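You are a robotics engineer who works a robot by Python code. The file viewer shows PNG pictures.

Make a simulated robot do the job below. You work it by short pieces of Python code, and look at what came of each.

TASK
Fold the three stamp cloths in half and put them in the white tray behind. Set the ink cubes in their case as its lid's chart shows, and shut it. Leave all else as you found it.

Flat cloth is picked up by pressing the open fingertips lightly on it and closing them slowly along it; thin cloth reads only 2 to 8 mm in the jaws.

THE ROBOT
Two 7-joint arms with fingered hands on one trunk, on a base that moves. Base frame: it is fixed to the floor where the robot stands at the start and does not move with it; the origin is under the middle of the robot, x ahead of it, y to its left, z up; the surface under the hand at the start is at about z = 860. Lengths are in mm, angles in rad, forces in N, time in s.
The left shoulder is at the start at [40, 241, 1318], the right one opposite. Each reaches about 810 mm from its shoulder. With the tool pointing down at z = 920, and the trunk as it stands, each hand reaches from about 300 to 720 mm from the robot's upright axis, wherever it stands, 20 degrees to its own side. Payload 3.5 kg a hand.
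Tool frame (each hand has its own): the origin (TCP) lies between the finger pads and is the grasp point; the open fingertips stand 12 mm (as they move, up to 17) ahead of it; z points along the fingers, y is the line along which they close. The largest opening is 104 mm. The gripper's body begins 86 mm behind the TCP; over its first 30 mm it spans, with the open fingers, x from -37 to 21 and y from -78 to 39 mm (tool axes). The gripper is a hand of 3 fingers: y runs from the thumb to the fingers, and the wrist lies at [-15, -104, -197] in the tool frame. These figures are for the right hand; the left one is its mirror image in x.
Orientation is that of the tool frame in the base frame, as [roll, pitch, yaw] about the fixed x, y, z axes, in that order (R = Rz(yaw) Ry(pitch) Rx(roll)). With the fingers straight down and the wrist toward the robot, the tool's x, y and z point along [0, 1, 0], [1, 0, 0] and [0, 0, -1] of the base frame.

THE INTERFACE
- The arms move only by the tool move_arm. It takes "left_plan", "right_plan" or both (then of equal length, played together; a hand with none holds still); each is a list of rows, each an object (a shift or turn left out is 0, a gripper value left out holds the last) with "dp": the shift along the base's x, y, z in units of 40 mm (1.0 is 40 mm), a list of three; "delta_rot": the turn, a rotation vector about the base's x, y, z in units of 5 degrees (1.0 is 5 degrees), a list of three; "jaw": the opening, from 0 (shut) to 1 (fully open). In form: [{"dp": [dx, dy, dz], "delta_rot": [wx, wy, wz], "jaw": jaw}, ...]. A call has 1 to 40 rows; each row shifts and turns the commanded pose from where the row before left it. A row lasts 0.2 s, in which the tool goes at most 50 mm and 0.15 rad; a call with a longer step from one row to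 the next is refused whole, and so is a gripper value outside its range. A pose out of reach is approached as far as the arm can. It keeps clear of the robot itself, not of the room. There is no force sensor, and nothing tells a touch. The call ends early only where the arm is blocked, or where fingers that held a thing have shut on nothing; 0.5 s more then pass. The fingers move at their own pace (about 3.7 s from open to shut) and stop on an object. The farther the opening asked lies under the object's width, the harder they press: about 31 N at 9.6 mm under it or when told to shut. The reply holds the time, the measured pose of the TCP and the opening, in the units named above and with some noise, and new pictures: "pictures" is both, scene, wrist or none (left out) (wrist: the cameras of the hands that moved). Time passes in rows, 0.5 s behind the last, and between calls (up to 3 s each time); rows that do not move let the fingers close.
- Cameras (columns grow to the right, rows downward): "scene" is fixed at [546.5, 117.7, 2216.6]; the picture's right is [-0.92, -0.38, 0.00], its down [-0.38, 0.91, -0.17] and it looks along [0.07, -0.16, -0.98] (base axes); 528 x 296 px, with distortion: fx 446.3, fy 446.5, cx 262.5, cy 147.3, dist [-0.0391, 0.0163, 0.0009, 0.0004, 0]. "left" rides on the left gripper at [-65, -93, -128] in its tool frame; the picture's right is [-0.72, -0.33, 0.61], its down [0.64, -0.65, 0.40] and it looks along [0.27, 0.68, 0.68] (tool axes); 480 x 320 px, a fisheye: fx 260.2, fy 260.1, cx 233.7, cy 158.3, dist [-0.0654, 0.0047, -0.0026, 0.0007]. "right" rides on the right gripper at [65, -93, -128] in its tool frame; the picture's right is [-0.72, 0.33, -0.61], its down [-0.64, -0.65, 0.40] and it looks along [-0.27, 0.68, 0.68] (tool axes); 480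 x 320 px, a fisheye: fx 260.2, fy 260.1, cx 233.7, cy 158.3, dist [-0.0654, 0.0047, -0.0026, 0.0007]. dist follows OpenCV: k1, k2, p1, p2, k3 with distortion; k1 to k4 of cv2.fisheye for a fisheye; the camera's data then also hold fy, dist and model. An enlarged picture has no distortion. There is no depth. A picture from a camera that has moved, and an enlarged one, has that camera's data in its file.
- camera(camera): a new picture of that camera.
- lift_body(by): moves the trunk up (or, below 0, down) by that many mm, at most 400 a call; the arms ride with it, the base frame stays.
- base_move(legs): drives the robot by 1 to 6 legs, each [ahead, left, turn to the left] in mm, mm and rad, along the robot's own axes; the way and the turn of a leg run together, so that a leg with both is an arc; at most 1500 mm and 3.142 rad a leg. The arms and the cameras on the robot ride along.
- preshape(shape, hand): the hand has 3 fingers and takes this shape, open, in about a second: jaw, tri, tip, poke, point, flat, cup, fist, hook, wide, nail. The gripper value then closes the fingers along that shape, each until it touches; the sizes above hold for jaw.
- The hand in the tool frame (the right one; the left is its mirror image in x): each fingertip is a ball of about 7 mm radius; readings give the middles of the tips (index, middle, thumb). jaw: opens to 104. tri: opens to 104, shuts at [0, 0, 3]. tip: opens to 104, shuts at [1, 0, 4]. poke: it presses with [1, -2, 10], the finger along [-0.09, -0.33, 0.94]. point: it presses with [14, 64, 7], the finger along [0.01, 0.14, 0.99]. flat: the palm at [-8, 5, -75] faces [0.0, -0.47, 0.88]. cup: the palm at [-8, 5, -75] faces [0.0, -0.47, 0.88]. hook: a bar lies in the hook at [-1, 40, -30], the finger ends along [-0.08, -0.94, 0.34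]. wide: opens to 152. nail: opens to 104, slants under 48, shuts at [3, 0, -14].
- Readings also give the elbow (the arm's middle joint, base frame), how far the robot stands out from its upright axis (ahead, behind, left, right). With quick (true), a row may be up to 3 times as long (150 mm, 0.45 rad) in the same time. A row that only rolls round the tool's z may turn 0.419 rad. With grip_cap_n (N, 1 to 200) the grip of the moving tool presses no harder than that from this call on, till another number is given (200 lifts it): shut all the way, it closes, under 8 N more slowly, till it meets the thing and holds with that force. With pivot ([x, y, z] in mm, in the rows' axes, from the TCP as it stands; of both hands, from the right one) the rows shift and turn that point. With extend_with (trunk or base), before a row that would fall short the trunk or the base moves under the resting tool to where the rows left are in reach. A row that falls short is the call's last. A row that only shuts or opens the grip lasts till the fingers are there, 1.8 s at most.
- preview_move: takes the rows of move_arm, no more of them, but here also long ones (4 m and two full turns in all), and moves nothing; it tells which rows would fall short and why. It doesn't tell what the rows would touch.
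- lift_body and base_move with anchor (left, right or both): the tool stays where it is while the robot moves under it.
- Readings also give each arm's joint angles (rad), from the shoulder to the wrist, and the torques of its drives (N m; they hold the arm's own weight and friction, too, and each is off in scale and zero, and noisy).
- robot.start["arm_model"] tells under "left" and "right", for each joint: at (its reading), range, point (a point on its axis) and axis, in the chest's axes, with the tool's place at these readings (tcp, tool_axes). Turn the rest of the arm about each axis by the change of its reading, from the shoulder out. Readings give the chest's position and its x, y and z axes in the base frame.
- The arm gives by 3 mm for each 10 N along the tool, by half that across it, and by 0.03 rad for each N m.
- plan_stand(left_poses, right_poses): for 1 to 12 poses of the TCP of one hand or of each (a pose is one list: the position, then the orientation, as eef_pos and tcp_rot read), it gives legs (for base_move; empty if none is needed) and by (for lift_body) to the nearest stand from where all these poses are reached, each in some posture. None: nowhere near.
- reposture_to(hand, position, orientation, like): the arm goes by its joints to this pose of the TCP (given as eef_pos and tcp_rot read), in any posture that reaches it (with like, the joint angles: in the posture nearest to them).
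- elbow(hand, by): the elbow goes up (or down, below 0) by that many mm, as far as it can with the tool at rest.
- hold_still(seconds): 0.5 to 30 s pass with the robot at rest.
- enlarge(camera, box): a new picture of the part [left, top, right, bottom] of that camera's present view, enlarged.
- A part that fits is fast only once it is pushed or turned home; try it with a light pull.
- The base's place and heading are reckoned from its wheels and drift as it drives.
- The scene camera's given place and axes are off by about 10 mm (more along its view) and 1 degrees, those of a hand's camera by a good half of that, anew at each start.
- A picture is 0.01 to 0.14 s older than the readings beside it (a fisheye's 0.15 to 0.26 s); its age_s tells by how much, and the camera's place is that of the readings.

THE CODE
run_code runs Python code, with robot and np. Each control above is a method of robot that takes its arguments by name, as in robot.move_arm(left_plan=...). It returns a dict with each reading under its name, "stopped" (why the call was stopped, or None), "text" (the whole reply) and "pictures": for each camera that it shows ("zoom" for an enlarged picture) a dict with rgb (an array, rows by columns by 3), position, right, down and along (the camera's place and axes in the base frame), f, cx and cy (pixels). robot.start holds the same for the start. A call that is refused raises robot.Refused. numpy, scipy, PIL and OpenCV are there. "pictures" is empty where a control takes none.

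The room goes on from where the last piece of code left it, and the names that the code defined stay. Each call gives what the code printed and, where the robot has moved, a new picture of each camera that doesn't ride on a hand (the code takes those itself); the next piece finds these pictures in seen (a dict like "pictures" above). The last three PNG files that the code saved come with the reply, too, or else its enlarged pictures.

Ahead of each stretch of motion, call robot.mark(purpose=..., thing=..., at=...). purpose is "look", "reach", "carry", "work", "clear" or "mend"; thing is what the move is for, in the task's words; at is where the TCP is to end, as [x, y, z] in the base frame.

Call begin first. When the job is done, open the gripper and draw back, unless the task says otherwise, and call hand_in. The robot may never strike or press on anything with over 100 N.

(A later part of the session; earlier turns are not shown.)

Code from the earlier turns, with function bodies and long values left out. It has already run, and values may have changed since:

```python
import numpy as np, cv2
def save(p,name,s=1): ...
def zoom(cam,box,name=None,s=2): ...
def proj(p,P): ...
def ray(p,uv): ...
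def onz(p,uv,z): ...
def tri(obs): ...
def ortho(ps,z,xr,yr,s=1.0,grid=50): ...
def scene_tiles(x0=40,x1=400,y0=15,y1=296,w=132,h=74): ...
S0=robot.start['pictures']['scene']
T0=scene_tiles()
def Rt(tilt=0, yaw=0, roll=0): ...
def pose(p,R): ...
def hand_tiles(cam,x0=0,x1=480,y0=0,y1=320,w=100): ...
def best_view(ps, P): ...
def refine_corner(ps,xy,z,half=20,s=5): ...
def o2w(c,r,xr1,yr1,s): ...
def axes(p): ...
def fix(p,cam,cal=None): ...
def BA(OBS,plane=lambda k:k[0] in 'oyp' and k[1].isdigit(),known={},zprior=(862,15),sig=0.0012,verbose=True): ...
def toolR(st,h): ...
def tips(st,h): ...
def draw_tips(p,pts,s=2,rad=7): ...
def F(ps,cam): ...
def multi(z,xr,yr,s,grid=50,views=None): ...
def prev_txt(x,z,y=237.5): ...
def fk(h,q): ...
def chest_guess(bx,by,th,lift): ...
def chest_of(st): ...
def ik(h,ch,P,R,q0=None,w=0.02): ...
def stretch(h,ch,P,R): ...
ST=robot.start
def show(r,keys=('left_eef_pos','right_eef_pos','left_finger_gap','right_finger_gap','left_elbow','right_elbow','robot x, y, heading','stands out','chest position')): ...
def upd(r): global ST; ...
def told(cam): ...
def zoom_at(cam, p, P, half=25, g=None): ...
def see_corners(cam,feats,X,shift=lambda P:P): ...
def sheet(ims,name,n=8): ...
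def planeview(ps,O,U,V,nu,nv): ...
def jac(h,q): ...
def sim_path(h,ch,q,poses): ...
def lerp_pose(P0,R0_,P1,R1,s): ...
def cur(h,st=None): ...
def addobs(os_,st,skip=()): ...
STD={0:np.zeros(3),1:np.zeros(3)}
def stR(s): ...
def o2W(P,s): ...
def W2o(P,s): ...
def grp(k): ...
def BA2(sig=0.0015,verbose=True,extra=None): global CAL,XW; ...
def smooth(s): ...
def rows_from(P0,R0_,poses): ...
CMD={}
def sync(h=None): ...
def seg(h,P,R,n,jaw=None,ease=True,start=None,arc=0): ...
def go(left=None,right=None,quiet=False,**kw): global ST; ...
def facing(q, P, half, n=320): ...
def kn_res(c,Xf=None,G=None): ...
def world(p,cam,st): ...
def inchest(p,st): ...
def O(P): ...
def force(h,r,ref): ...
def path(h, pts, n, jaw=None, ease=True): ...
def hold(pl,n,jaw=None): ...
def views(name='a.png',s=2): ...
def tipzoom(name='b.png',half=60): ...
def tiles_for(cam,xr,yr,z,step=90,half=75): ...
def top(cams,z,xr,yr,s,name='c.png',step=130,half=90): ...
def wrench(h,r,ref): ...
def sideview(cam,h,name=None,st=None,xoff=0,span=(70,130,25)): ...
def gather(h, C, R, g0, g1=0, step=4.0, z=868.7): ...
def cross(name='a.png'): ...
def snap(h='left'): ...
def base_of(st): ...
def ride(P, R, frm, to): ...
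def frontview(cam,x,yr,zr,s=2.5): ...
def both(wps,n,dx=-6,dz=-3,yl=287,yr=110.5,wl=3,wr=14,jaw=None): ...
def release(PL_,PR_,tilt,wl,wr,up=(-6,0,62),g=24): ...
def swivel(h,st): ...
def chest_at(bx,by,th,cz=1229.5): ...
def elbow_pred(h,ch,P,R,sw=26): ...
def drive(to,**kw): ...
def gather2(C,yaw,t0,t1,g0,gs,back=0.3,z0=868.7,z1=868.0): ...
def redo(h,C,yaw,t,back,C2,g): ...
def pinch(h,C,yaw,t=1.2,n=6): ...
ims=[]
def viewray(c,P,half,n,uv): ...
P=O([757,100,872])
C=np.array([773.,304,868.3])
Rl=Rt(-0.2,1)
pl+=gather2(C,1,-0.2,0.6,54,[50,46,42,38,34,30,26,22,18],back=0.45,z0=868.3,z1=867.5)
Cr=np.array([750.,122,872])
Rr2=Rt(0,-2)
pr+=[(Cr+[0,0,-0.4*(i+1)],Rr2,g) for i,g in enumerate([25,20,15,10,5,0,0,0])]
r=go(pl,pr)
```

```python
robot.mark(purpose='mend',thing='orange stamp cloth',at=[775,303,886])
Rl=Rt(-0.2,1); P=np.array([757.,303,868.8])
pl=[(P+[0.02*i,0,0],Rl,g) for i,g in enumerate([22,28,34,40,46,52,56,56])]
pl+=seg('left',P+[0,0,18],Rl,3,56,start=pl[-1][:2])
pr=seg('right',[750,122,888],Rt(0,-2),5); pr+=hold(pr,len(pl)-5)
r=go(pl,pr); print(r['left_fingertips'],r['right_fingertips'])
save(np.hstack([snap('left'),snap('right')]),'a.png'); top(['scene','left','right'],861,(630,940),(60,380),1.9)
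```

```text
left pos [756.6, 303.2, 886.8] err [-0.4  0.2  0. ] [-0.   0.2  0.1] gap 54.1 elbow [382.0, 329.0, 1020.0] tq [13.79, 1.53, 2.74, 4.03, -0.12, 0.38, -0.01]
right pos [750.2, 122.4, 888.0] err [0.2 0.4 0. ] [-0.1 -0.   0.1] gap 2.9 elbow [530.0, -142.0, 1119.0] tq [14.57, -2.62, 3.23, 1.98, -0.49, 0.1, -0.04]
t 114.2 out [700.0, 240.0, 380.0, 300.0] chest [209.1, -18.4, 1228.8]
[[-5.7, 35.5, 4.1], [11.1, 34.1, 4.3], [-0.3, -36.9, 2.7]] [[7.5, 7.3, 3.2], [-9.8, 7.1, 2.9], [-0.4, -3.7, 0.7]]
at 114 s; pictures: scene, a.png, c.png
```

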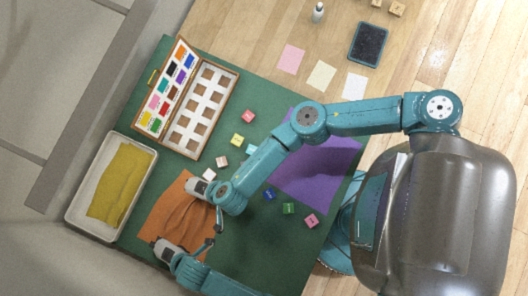

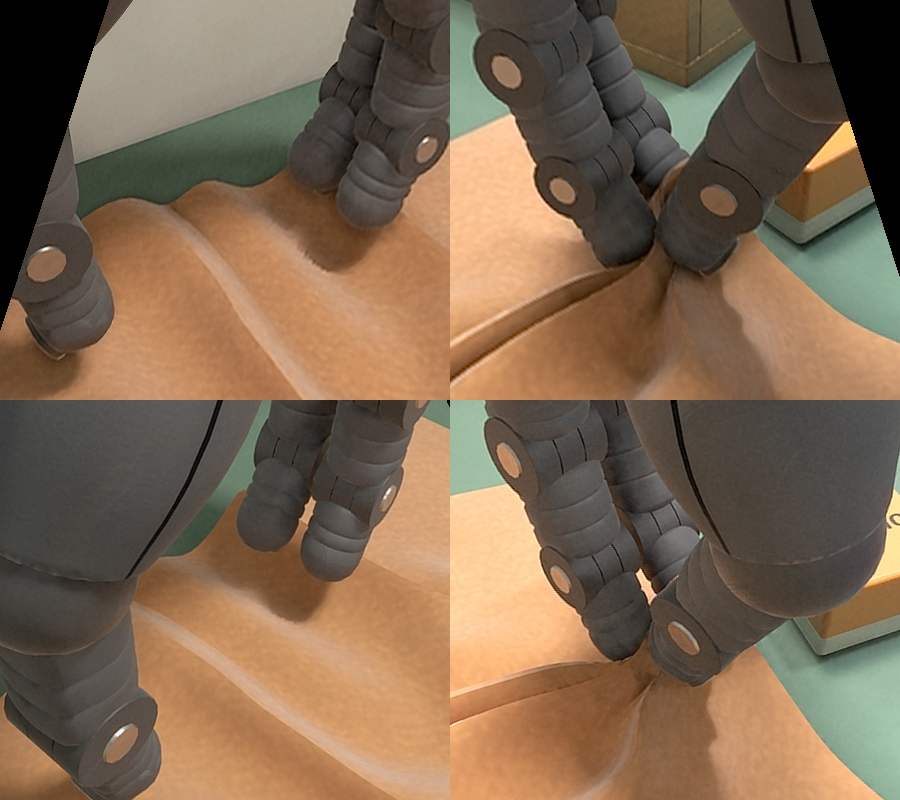

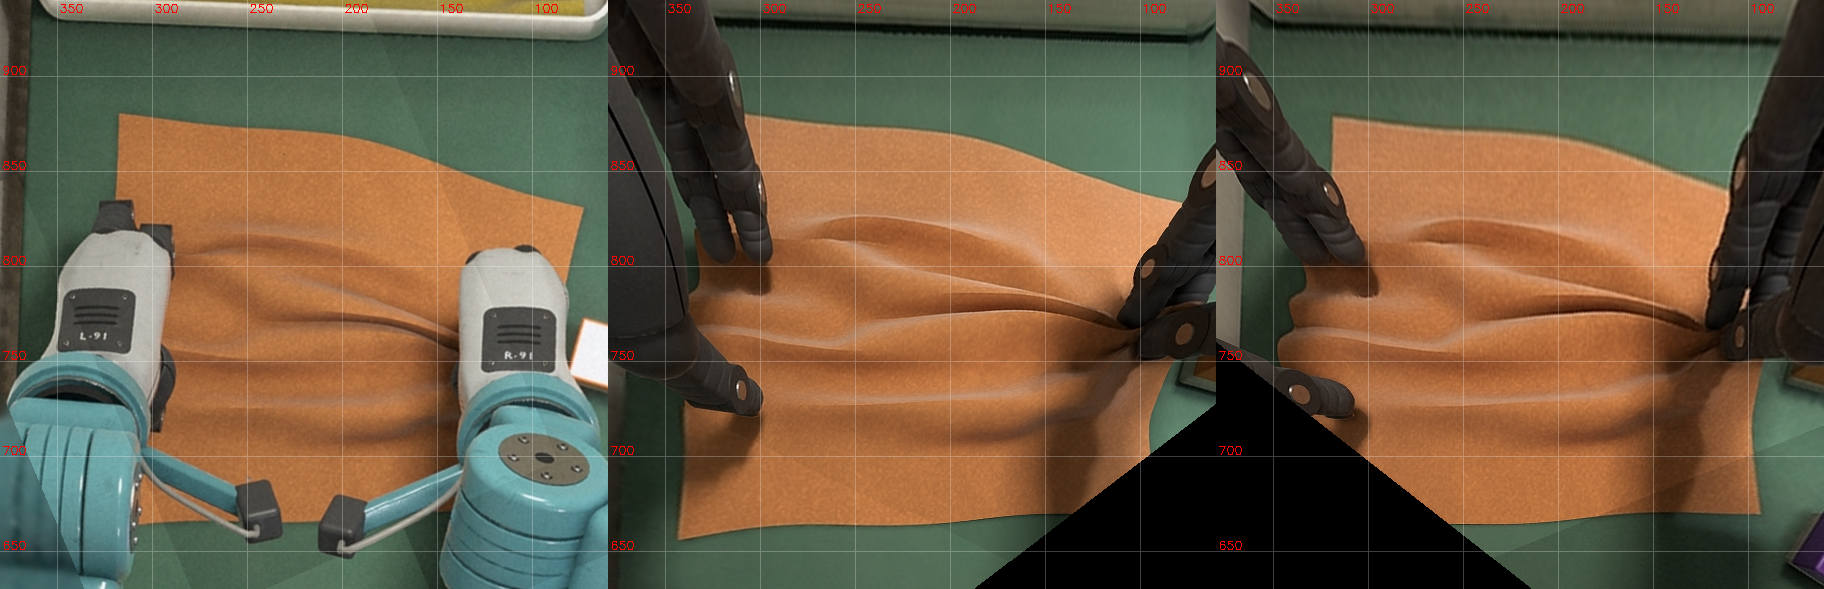

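```python
robot.mark(purpose='work',thing='orange stamp cloth',at=[780,303,868])
Rl=Rt(-0.4,1); C=np.array([781.,302,868.8])
pl=seg('left',C+[0,0,19],Rl,4,34); pl+=seg('left',C,Rl,5,34,start=pl[-1][:2])
r=go(pl); ims=[snap()]; print(r['left_fingertips'])
pl=gather2(C,1,-0.4,0.5,34,[30,26,22,17,12,6,0,0],back=0.15,z0=868.5,z1=866.5)
r=go(pl); ims.append(snap()); print(r['left_fingertips'],r['right_fingertips'])
save(np.hstack(ims),'a.png'); top(['scene','left','right'],861,(630,940),(60,380),1.9)
```

```text
left pos [782.2, 302.5, 872.6] err [1.2 0.5 3.8] [ 0.1 -0.5  0.1] gap 33.0 elbow [400.0, 317.0, 1033.0] tq [9.79, 0.31, 1.41, 2.66, 0.1, -0.17, 0.02]
t 116.4 out [720.0, 240.0, 360.0, 300.0] chest [208.4, -18.6, 1228.9]
[[-6.6, 23.2, 4.1], [11.6, 23.3, 2.7], [0.0, -24.9, 2.6]]
left pos [778.4, 300.9, 871.4] err [ 2.5 -1.   4.9] [-0.1 -0.6 -0.1] gap 4.7 elbow [393.0, 319.0, 1026.0] tq [8.43, 1.68, 1.25, 1.75, -0.15, -0.63, -0.16]
t 118.5 out [710.0, 240.0, 370.0, 300.0] chest [208.5, -18.8, 1228.9]
[[-4.8, 8.6, 4.0], [9.5, 6.0, 2.0], [-0.9, -2.6, 0.3]] [[7.5, 7.3, 3.2], [-9.8, 7.1, 2.9], [-0.4, -3.7, 0.7]]
at 119 s; pictures: scene, a.png, c.png
```

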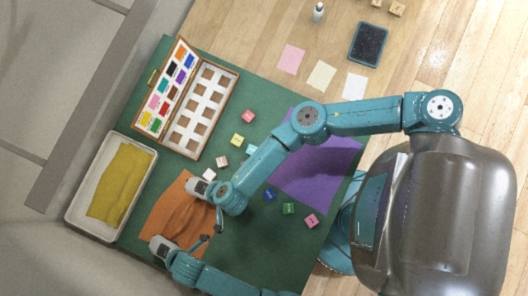

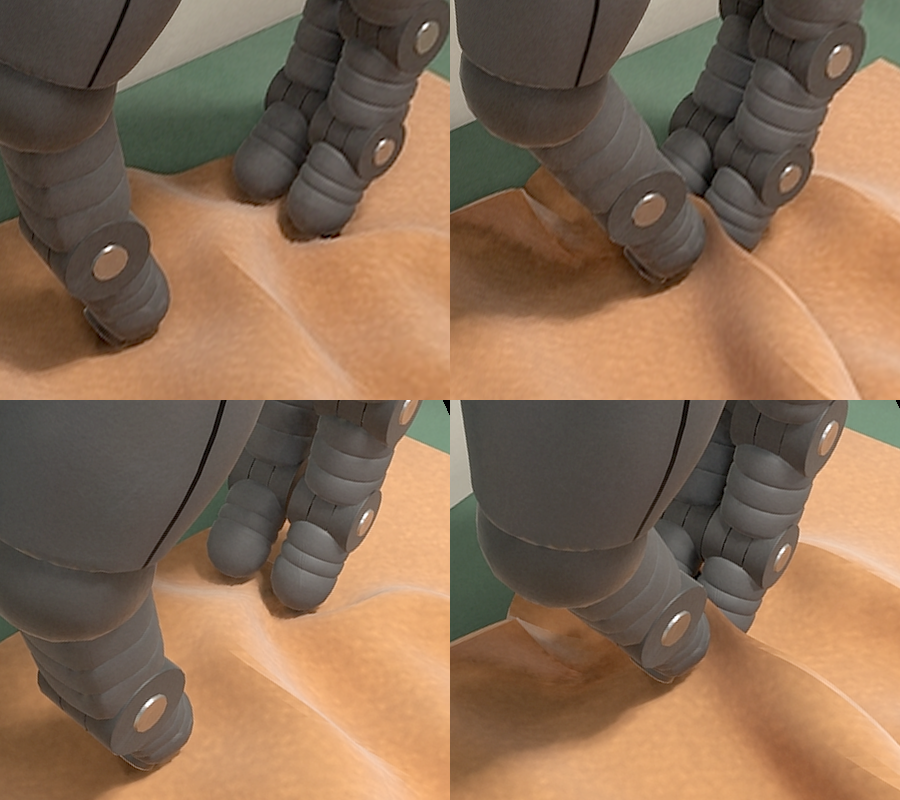

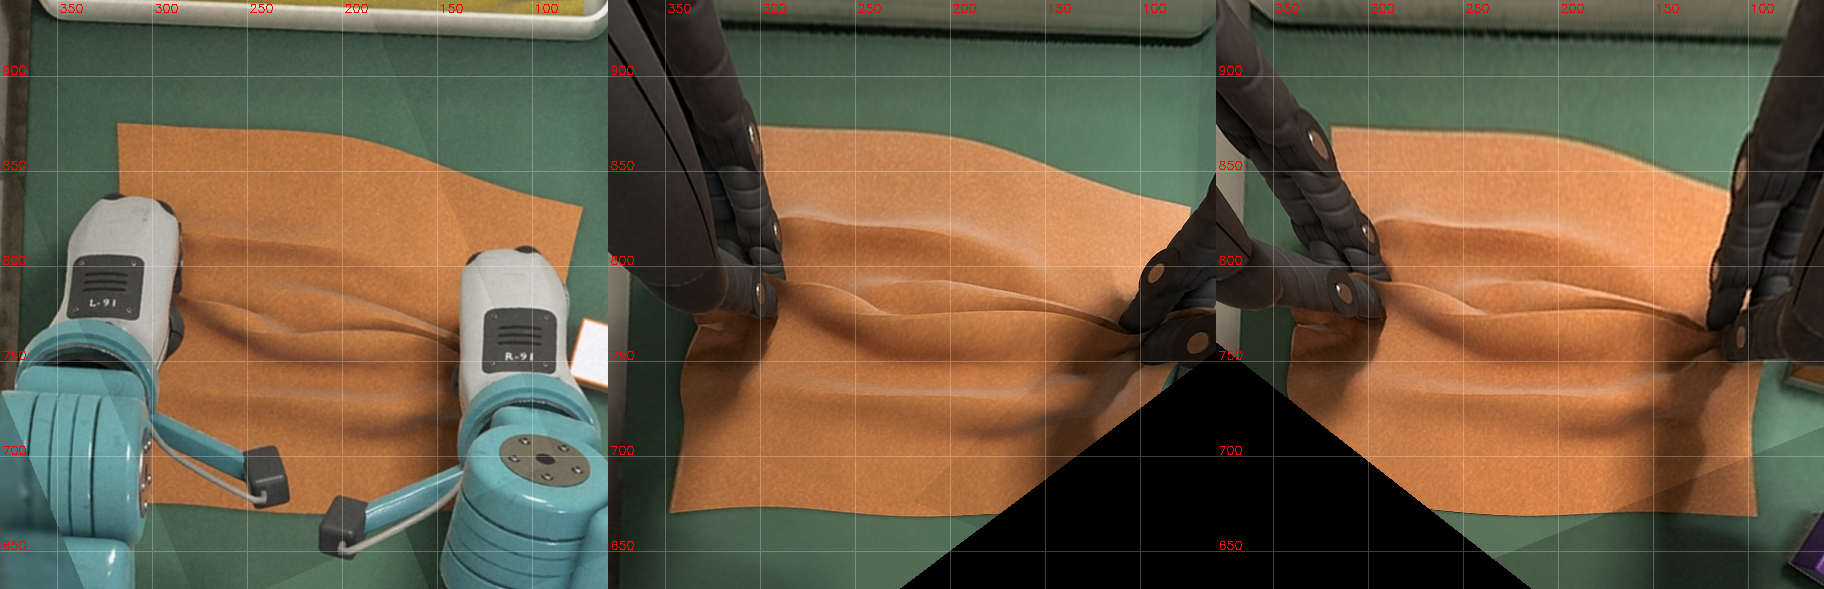

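```python
def stand_now():
    _,th=base_of(ST); c,_=chest_of(ST); off=17.8+(1324.3-c[2])*0.245; b=c[:2]-off*np.array([np.cos(th),np.sin(th)]); return (b[0],b[1],th)
FWD=(265,22,0.135); NOW=stand_now(); print(NOW)
cl=ride([1005,294,1032],Rt(44,7),FWD,NOW); cr=ride([999,113,1030],Rt(44,13),FWD,NOW); print(cl[0],cr[0])
wl=[([782,298,890],Rt(0,2)),([805,282,945],Rt(8,5)),([850,265,1003],Rt(25,8)),cl]
wr=[([768,119,897],Rt(0,1)),([802,102,945],Rt(8,8)),([848,85,1001],Rt(25,12)),cr]
pl=path('left',wl,18); pr=path('right',wr,18); ch=chest_of(ST)
print([round(float(np.linalg.norm(a[0]-b[0])),1) for a,b in zip(pl,pr)]); print([elbow_pred('left',ch,p[0],p[1],28)[1][1] for p in pl])
print([l[:150] for l in robot.preview_move(left_plan=rows_from(*CMD['left'],pl),right_plan=rows_from(*CMD['right'],pr))['text'].split('\n') if 'fingertips' not in l]); print(swivel('left',ST))
```

```text
(np.float64(167.93062942119258), np.float64(-25.82439320079625), np.float64(0.17144545069632142))
[ 897.52825542  272.95864537 1032.        ] [ 898.12740611   91.86021628 1030.        ]
[182.5, 181.2, 179.8, 179.1, 178.9, 179.2, 179.6, 179.6, 179.8, 179.9, 180.0, 180.1, 180.3, 180.5, 180.8, 181.0, 181.1, 181.1]
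[np.float64(325.0), np.float64(325.0), np.float64(324.0), np.float64(323.0), np.float64(323.0), np.float64(322.0), np.float64(321.0), np.float64(319.0), np.float64(316.0), np.float64(313.0), np.float64(310.0), np.float64(309.0), np.float64(307.0), np.float64(305.0), np.float64(303.0), np.float64(302.0), np.float64(301.0), np.float64(301.0)]
['every row is in reach']
(517, 134, 25)
at 119 s; pictures: scene
```

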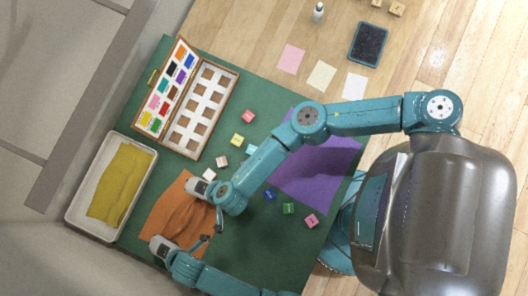

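```python
wl=[([782,298,890],Rt(0,2)),([808,286,945],Rt(8,6)),([855,275,1003],Rt(25,9)),cl]
wr=[([768,119,897],Rt(0,1)),([805,106,945],Rt(8,8)),([853,95,1001],Rt(25,12)),cr]
robot.mark(purpose='carry',thing='orange stamp cloth',at=[float(v) for v in cl[0]])
r=go(path('left',wl,18),path('right',wr,18)); print(r['left_fingertips'],r['right_fingertips'],swivel('left',ST))
views(); save(np.hstack([frontview(c,cl[0][0]+9,(30,350),(880,1080),2.8) for c in ('left','right')]),'b.png')
```

```text
left pos [897.9, 272.8, 1031.1] err [ 0.4 -0.2 -0.9] [-0.2  0.  -0.2] gap 0.5 elbow [416.0, 295.0, 1042.0] tq [14.85, -0.57, 2.86, 4.47, -0.4, 0.52, 0.02]
right pos [898.0, 92.2, 1029.5] err [-0.1  0.3 -0.5] [-0.3  0.1 -0.2] gap 2.6 elbow [558.0, -216.0, 1142.0] tq [16.27, -0.76, 4.05, 1.6, -0.61, -0.18, -0.03]
t 122.6 out [790.0, 240.0, 340.0, 320.0] chest [209.0, -18.5, 1229.4]
[[-7.0, 7.9, 3.4], [11.2, 3.2, 2.0], [-0.8, -3.2, 0.8]] [[7.5, 7.3, 3.2], [-9.8, 7.1, 2.9], [-0.4, -3.7, 0.7]] (515, 136, 25)
at 123 s; pictures: scene, a.png, b.png
```

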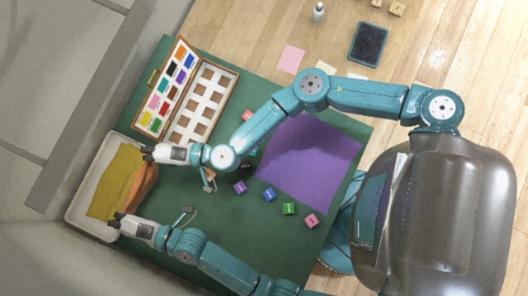

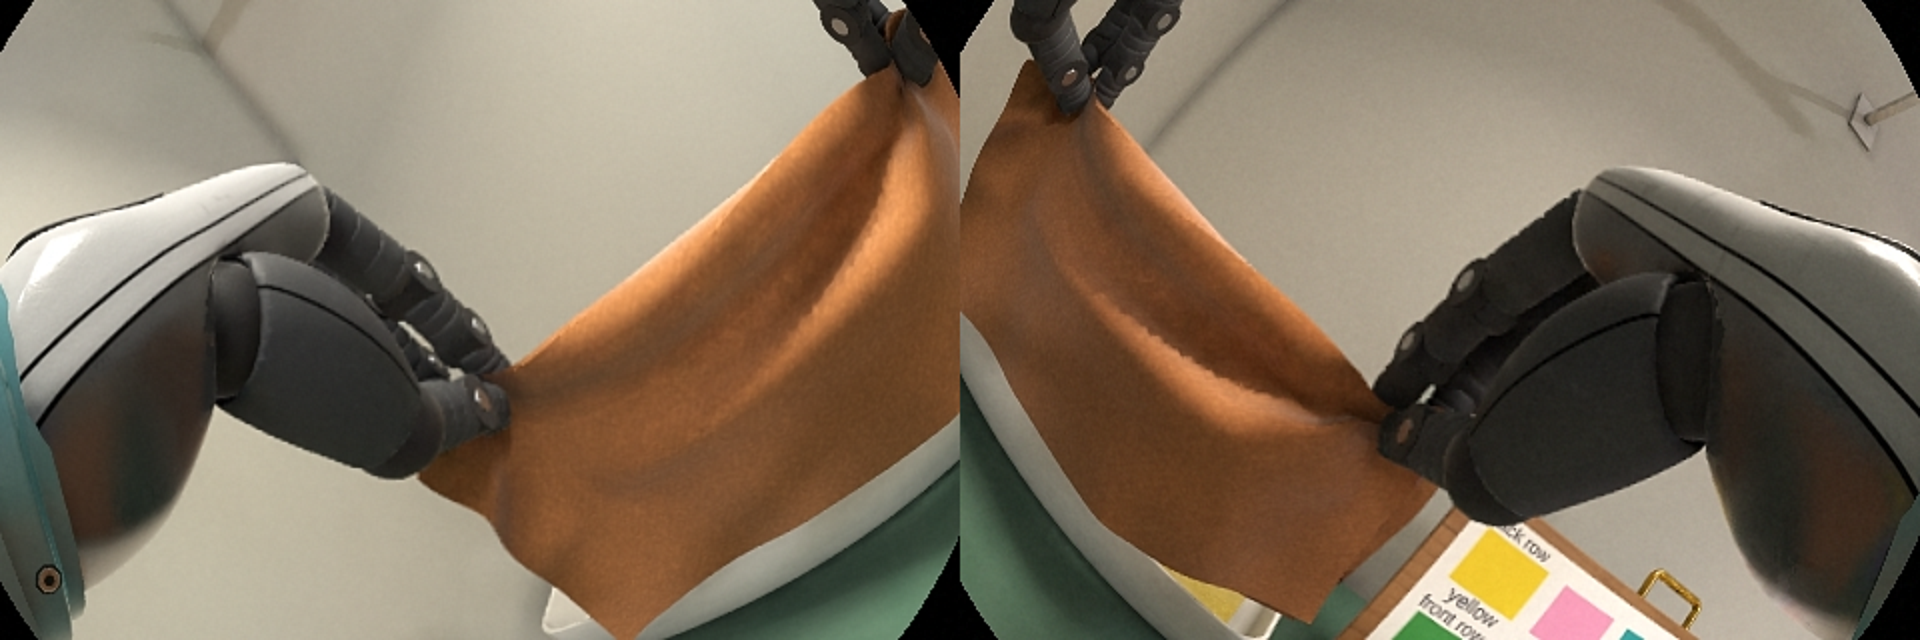

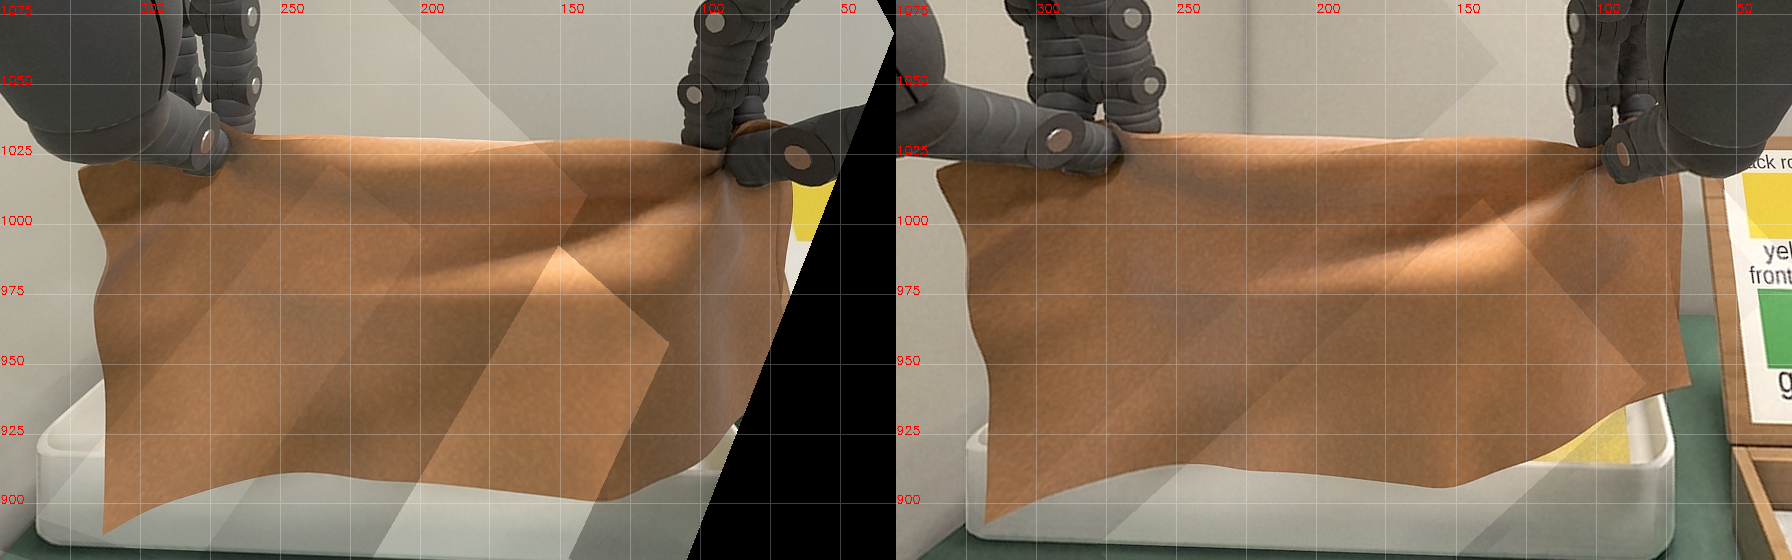

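```python
top(['scene'],960,(800,1020),(30,350),3.5)
print([told(c)['position'].round() for c in ('left','right')])
```

```text
[array([ 755.,  185., 1061.]), array([ 731.,  115., 1059.])]
at 123 s; pictures: c.png
```

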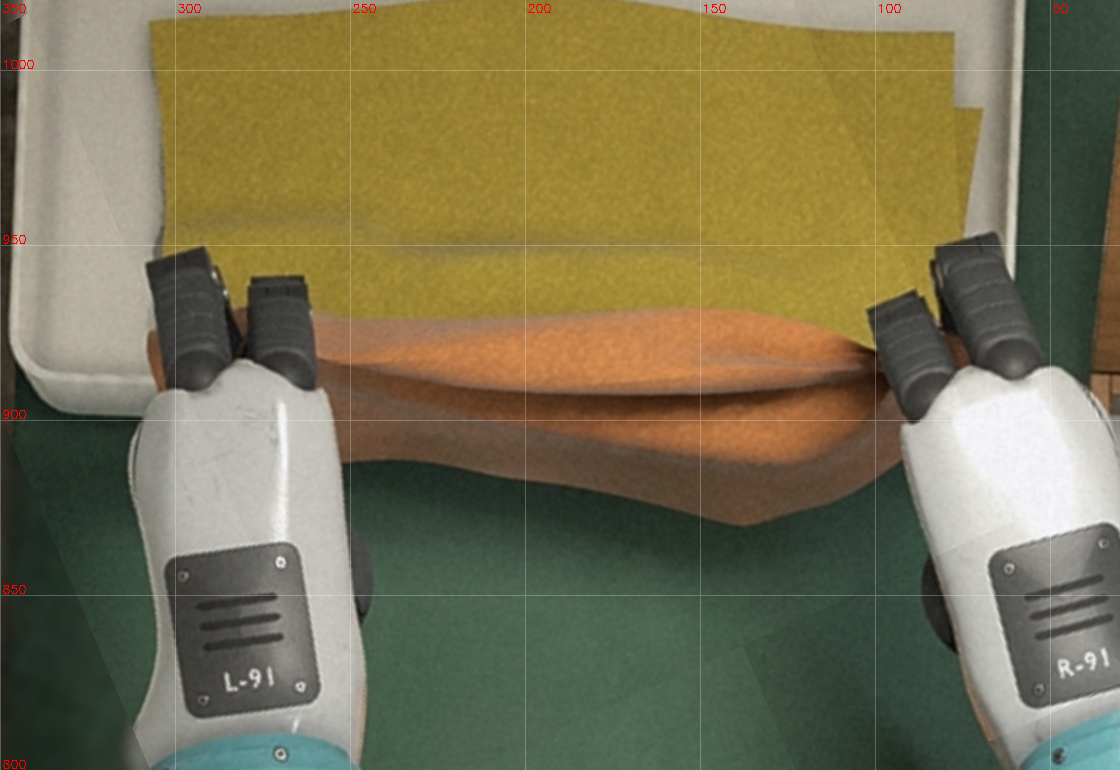

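```python
def simswing(rows,tau,om=12.,zeta=0.15,Lc=100.,floor=866.):
    dt=0.002; t=np.arange(0,0.2*(len(rows)+3),dt); rows=np.array(rows,float); tk=0.2*np.arange(len(rows))
    cx=np.interp(np.floor(t/0.1)*0.1+0.1,tk,rows[:,0]); cz=np.interp(np.floor(t/0.1)*0.1+0.1,tk,rows[:,1])
    x=rows[0].copy(); v=np.zeros(2); th=0; w=0; wn=2/tau; out=[]
    for i in range(len(t)):
        a=wn*wn*(np.array([cx[i],cz[i]])-x)-2*wn*v; v=v+a*dt; x=x+v*dt
        w+=(-om*om*np.sin(th)-2*zeta*om*w-a[0]/68*np.cos(th))*dt; th+=w*dt
        out.append((t[i],x[0],x[1],np.degrees(th),x[0]+Lc*np.sin(th),x[1]-Lc*np.cos(th),v[0],v[1]))
    o=np.array(out); res=[]
    for extra in (8,-8):
        k=np.argmax(o[:,5]-extra<floor); res.append((round(o[k,1]),round(o[k,3]),round(o[k,4]),round(o[k,6]),round(o[k,7])))
    return res
for name,rows in {'normal':[(960,1010),(975,1008),(1010,1003),(1052,985),(1030,955),(998,932),(975,917),(965,912)],
                  'quickA':[(965,1005),(1052,990),(1020,950),(985,925),(968,914)],
                  'quickB':[(940,1010),(975,1005),(1054,985),(1025,945),(990,925),(968,914)],
                  'quickC':[(940,1010),(975,1005),(1054,975),(1020,945),(990,925),(968,914)],
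                  'quickD':[(965,1005),(1054,975),(1025,945),(990,925),(968,914)],
                  'quickE':[(950,1005),(1054,985),(1045,950),(1000,928),(970,914)]}.items():
    print(name,[ (tau,simswing(rows,tau)) for tau in (0.1,0.16,0.24)])
```

```text
normal [(0.1, [(1040, 15, 1065, -97, -169), (1029, 9, 1045, -157, -146)]), (0.16, [(1037, 12, 1057, -41, -127), (1027, 6, 1038, -98, -112)]), (0.24, [(1032, 8, 1046, -39, -124), (1023, 3, 1029, -99, -120)])]
quickA [(0.1, [(1025, 33, 1079, -157, -174), (1016, 23, 1056, -167, -151)]), (0.16, [(1025, 26, 1069, -108, -170), (1017, 17, 1046, -121, -138)]), (0.24, [(1020, 17, 1050, -46, -145), (1014, 9, 1030, -103, -143)])]
quickB [(0.1, [(1035, 29, 1083, -112, -200), (1027, 21, 1064, -171, -162)]), (0.16, [(1032, 22, 1069, -35, -165), (1025, 16, 1053, -113, -144)]), (0.24, [(1025, 15, 1051, -10, -148), (1020, 9, 1036, -84, -136)])]
quickC [(0.1, [(1036, 28, 1083, -139, -175), (1024, 23, 1063, -161, -137)]), (0.16, [(1031, 20, 1066, -35, -153), (1023, 18, 1054, -114, -131)]), (0.24, [(1023, 15, 1049, 14, -129), (1019, 10, 1037, -70, -123)])]
quickD [(0.1, [(1040, 2, 1043, 45, -162), (1024, 28, 1070, -177, -133)]), (0.16, [(1033, 15, 1058, 16, -151), (1024, 22, 1062, -112, -122)]), (0.24, [(1024, 15, 1049, 34, -126), (1021, 14, 1044, -78, -123)])]
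quickE [(0.1, [(1045, 34, 1101, -127, -157), (1035, 26, 1078, -155, -119)]), (0.16, [(1041, 27, 1086, -45, -153), (1034, 20, 1068, -127, -130)]), (0.24, [(1032, 18, 1063, 18, -134), (1028, 13, 1050, -87, -127)])]
at 123 s; pictures: none, as the robot has not moved
```

```python
for FWD in ((265,22,0.135),(265,10,0.125)):
  ch=chest_at(*FWD); print(FWD)
  for P,t in (([1005,290,1035],44),([965,290,1030],44),([1047,290,999],44),([1038,290,962],44),([964,290,912],38),([962,290,902],28),([965,290,955],12)):
    print('  ',P,t,[elbow_pred('left',ch,P,Rt(t,8),s) for s in (25,10)],elbow_pred('right',ch,np.array(P)-[6,181,20 if P[2]>960 else 0],Rt(t,14),60)[0])
for name,rows in {'E2':[(965,1018),(1047,985),(1038,950),(998,930),(972,920)],'E3':[(965,1018),(985,1012),(1049,985),(1036,950),(998,930),(972,920)],
   'W':[(1005,1027),(985,1024),(968,1018),(1047,985),(1038,950),(998,930),(972,920)],'W2':[(1005,1027),(975,1022),(1047,988),(1038,950),(998,930),(972,920)]}.items():
    print(name,[ (tau,simswing(rows,tau)) for tau in (0.1,0.16,0.24)])
```

```text
(265, 22, 0.135)
   [1005, 290, 1035] 44 [(515, array([ 526.,  329., 1043.])), (515, array([ 524.,  295., 1032.]))] 526
   [965, 290, 1030] 44 [(478, array([ 496.,  342., 1014.])), (478, array([ 493.,  300., 1001.]))] 495
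   [1047, 290, 999] 44 [(565, array([ 557.,  302., 1082.])), (565, array([ 556.,  284., 1077.]))] 572
   [1038, 290, 962] 44 [(568, array([ 550.,  299., 1070.])), (568, array([ 549.,  283., 1065.]))] 577
   [964, 290, 912] 38 [(519, array([ 486.,  328., 1001.])), (519, array([482., 295., 991.]))] 529
   [962, 290, 902] 28 [(524, array([ 502.,  327., 1015.])), (524, array([ 499.,  295., 1006.]))] 534
   [965, 290, 955] 12 [(538, array([ 550.,  324., 1075.])), (538, array([ 549.,  296., 1066.]))] 547
(265, 10, 0.125)
   [1005, 290, 1035] 44 [(513, array([ 525.,  324., 1041.])), (513, array([ 524.,  289., 1030.]))] 534
   [965, 290, 1030] 44 [(476, array([ 495.,  336., 1013.])), (476, array([ 493.,  294., 1000.]))] 503
   [1047, 290, 999] 44 [(563, array([ 557.,  297., 1079.])), (563, array([ 556.,  279., 1073.]))] 580
   [1038, 290, 962] 44 [(566, array([ 550.,  295., 1066.])), (566, array([ 548.,  277., 1061.]))] 585
   [964, 290, 912] 38 [(517, array([485., 322., 999.])), (517, array([482., 288., 990.]))] 537
   [962, 290, 902] 28 [(522, array([ 501.,  321., 1014.])), (522, array([ 499.,  288., 1004.]))] 543
   [965, 290, 955] 12 [(537, array([ 549.,  318., 1073.])), (537, array([ 549.,  290., 1064.]))] 556
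E2 [(0.1, [(1040, 28, 1087, -17, -156), (1031, 23, 1070, -151, -126)]), (0.16, [(1036, 21, 1071, 4, -153), (1030, 17, 1059, -99, -123)]), (0.24, [(1028, 15, 1054, 2, -144), (1024, 10, 1041, -86, -127)])]
E3 [(0.1, [(1040, 21, 1076, -39, -196), (1034, 17, 1064, -156, -148)]), (0.16, [(1037, 16, 1064, 9, -153), (1031, 13, 1053, -91, -124)]), (0.24, [(1030, 12, 1050, -5, -142), (1025, 8, 1038, -90, -127)])]
W [(0.1, [(1040, 30, 1090, -17, -140), (1031, 23, 1070, -149, -123)]), (0.16, [(1036, 22, 1074, -16, -157), (1030, 17, 1059, -105, -124)]), (0.24, [(1029, 15, 1056, -9, -144), (1024, 10, 1042, -90, -128)])]
W2 [(0.1, [(1040, 28, 1087, -19, -161), (1030, 25, 1071, -141, -116)]), (0.16, [(1037, 20, 1071, -17, -164), (1029, 18, 1060, -125, -133)]), (0.24, [(1031, 15, 1056, -21, -149), (1024, 11, 1043, -96, -130)])]
at 123 s; pictures: none, as the robot has not moved
```

```python
robot.mark(purpose='carry',thing='orange stamp cloth',at=[1005,292,1040])
r=go(seg('left',CMD['left'][0]+[0,0,11],CMD['left'][1],3),seg('right',CMD['right'][0]+[0,1,-6],CMD['right'][1],3),quiet=True)
r=upd(robot.elbow(hand='left',by=-22)); print(swivel('left',ST))
r=drive((266,28,0.138)); print(stand_now())
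SID=4; STD[4]=STD[3].copy()
views(); top(['scene','left','right'],898,(880,1130),(20,400),1.6)
```

```text
t 125.1 stopped None {'L_eef_pos': [897.9, 273.4, 1042.7], 'R_eef_pos': [898.3, 93.6, 1023.7], 'L_finger_gap': 0.5, 'R_finger_gap': 2.6, 'L_elbow': [417.0, 274.0, 1036.0], 'R_elbow': [557.0, -213.0, 1139.0], 'robot x, y, heading': [173.0, -22.9, 0.165], 'stands out': [790.0, 240.0, 310.0, 320.0], 'chest position': [209.1, -18.3, 1228.9]}
(512, 139, 15)
t 128.3 stopped stopped in leg 1: the robot was blocked; the commanded pose is now the measured one {'L_eef_pos': [992.8, 302.0, 1042.0], 'R_eef_pos': [988.5, 122.2, 1023.4], 'L_finger_gap': 0.5, 'R_finger_gap': 2.6, 'L_elbow': [512.0, 315.0, 1036.0], 'R_elbow': [639.0, -176.0, 1139.0], 'robot x, y, heading': [255.5, 19.2, 0.144], 'stands out': [790.0, 240.0, 310.0, 320.0], 'chest position': [296.3, 28.7, 1228.9]}
leg [ 1.04523e+02  3.76670e+01 -3.30000e-02] heading 0.145 [14.74, -0.56, 1.8, 4.55, -0.22, 0.65, -0.02]
(np.float64(255.5603011666213), np.float64(22.74241089318858), np.float64(0.14520624039786156))
at 129 s; pictures: scene, a.png, c.png
```

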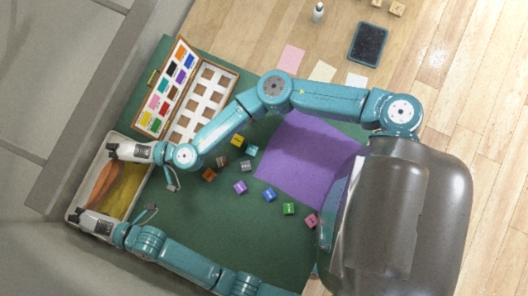

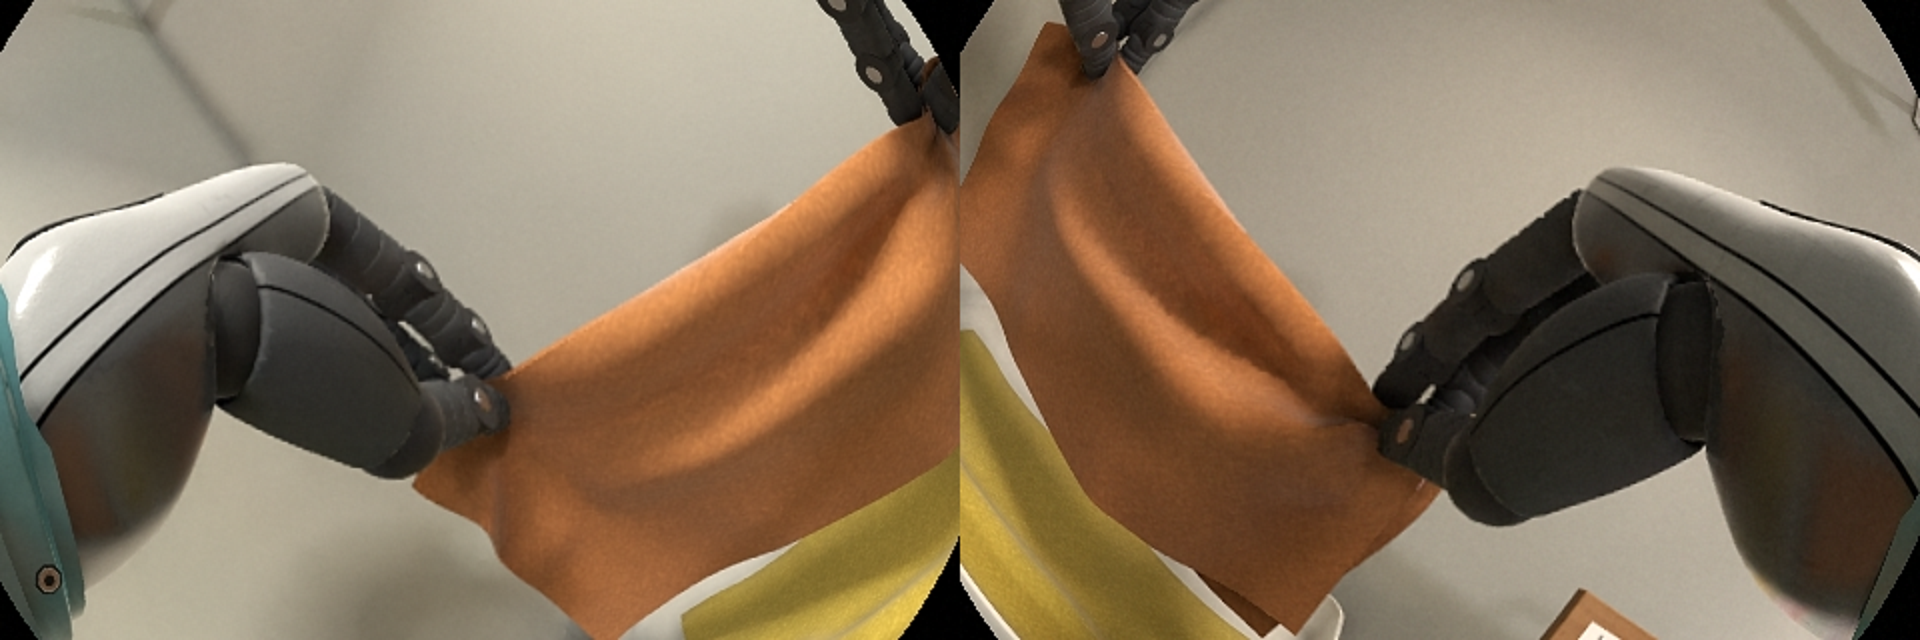

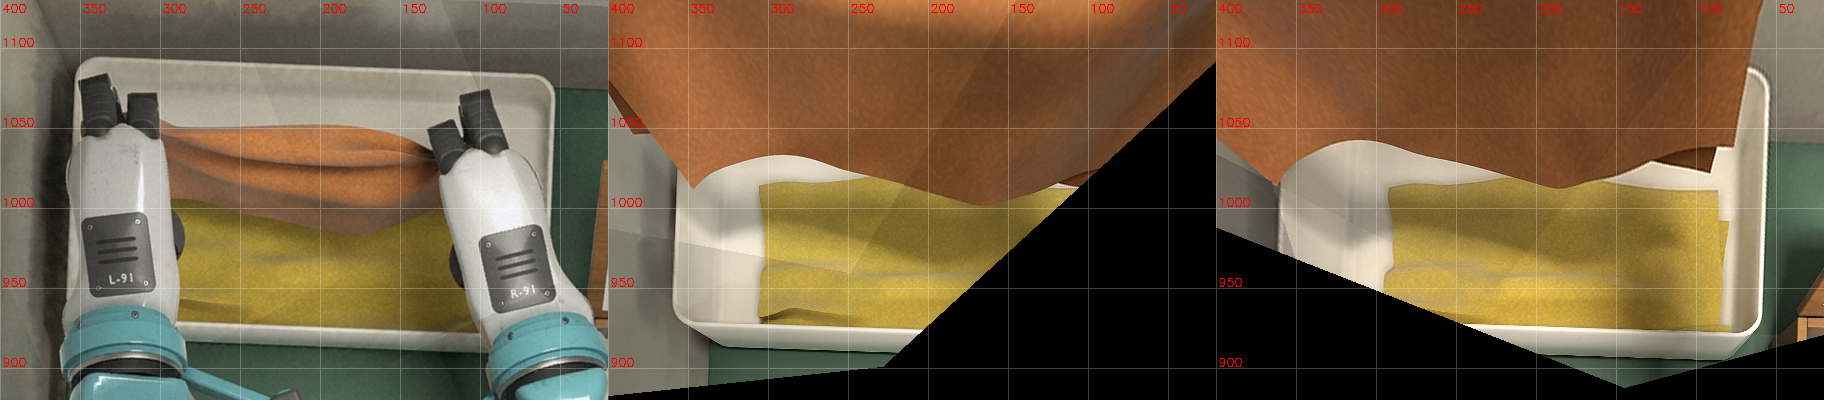

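```python
a=ortho(F([S0]+T0,'scene'),884,(320,800),(-300,250),1.7); b=ortho(tiles_for('scene',(320,800),(-300,250),884,130,90),884,(320,800),(-300,250),1.7)
save(np.hstack([a,b]),'a.png')
```

```text
at 131 s; pictures: a.png
```

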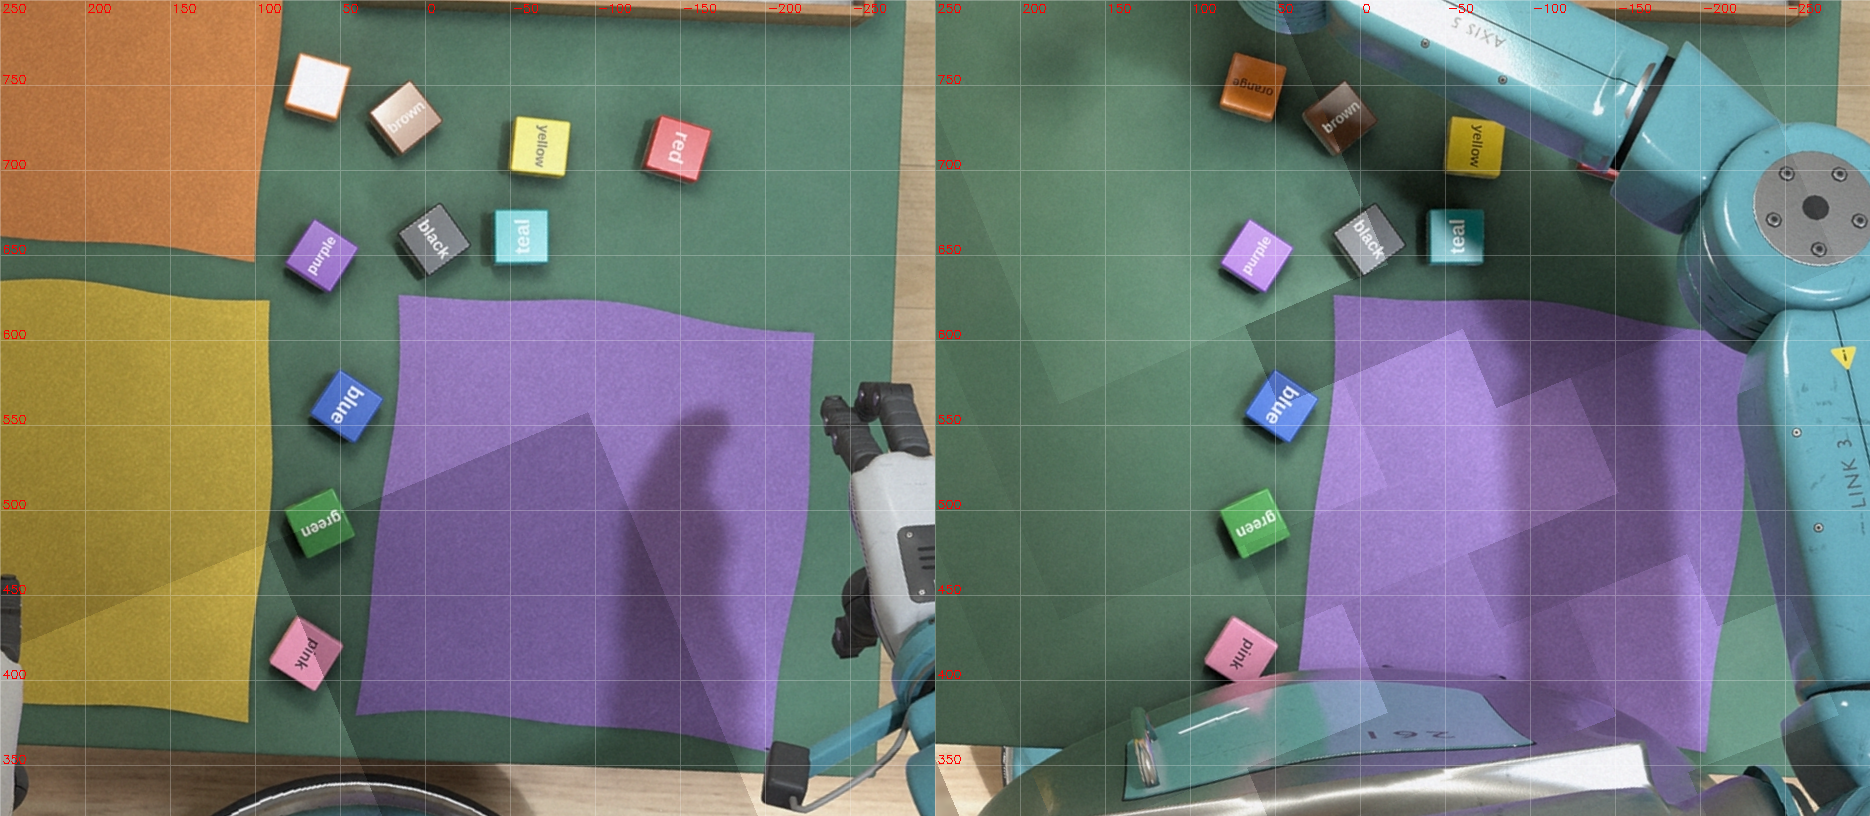

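```python
ch=chest_of(ST)
def swingrows(rows,yl,yr,wl=8,wr=15,dx=-5):
    pl=[(np.array([x,yl,z_+d],float),Rt(t,wl),None) for x,z_,d,t in rows]; pr=[(np.array([x+dx,yr,z_],float),Rt(t,wr),None) for x,z_,d,t in rows]
    return pl,pr
rows=[(975,1018,19,44),(958,1012,19,44),(1039,980,19,44),(1027,946,17,44),(994,927,10,43),(972,918,4,40),(964,915,1,38)]
pl,pr=swingrows(rows,295,115.5)
print([(round(stretch('left',ch,a[0],a[1])),round(stretch('right',ch,b[0],b[1]))) for a,b in zip(pl,pr)],[elbow_pred('left',ch,a[0],a[1],18)[1][1] for a in pl])
print([l[:150] for l in robot.preview_move(left_plan=rows_from(*CMD['left'],pl),right_plan=rows_from(*CMD['right'],pr))['text'].split('\n') if 'fingertips' not in l])
print([ (tau,simswing([(993,1029)]+[(x,z_+6) for x,z_,_,_ in rows],tau)) for tau in (0.1,0.16,0.24)])
```

```text
[(497, 508), (482, 496), (569, 573), (568, 574), (547, 555), (532, 540), (527, 535)] [np.float64(322.0), np.float64(325.0), np.float64(295.0), np.float64(295.0), np.float64(306.0), np.float64(311.0), np.float64(313.0)]
['every row is in reach']
[(0.1, [(1029, 31, 1080, -61, -135), (1020, 21, 1057, -122, -109)]), (0.16, [(1026, 23, 1065, -45, -152), (1020, 15, 1046, -104, -123)]), (0.24, [(1020, 16, 1047, -11, -137), (1015, 8, 1029, -77, -120)])]
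at 131 s; pictures: scene
```

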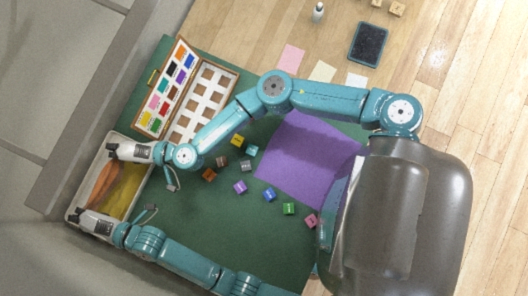

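```python
rows=[(975,1018,19,44),(956,1012,19,44),(1043,980,19,44),(1030,946,17,44),(996,928,11,43),(986,924,9,42)]
pl,pr=swingrows(rows,295,115.5)
robot.mark(purpose='carry',thing='orange stamp cloth',at=[986,295,933])
r=go(pl,pr,quick=True); print(r['left_fingertips'],r['right_fingertips'])
views(); top(['scene','left','right'],868,(880,1130),(20,400),1.6)
```

```text
left pos [985.3, 294.5, 933.5] err [-0.7 -0.5  0.5] [ 0.2 -0.1  0.2] gap 0.5 elbow [499.0, 315.0, 1022.0] tq [14.69, -1.28, 2.08, 4.27, -0.27, 0.42, 0.0]
right pos [980.4, 114.5, 924.3] err [-0.6 -1.   0.3] [-0.1 -0.1 -0.1] gap 2.6 elbow [617.0, -161.0, 1091.0] tq [15.96, -2.1, 3.54, 1.67, -0.43, -0.29, -0.11]
t 132.9 out [780.0, 240.0, 320.0, 300.0] chest [295.5, 28.1, 1229.4]
[[-7.0, 7.9, 3.4], [11.2, 3.2, 2.0], [-0.8, -3.2, 0.8]] [[7.5, 7.3, 3.2], [-9.8, 7.1, 2.9], [-0.4, -3.7, 0.7]]
at 133 s; pictures: scene, a.png, c.png
```

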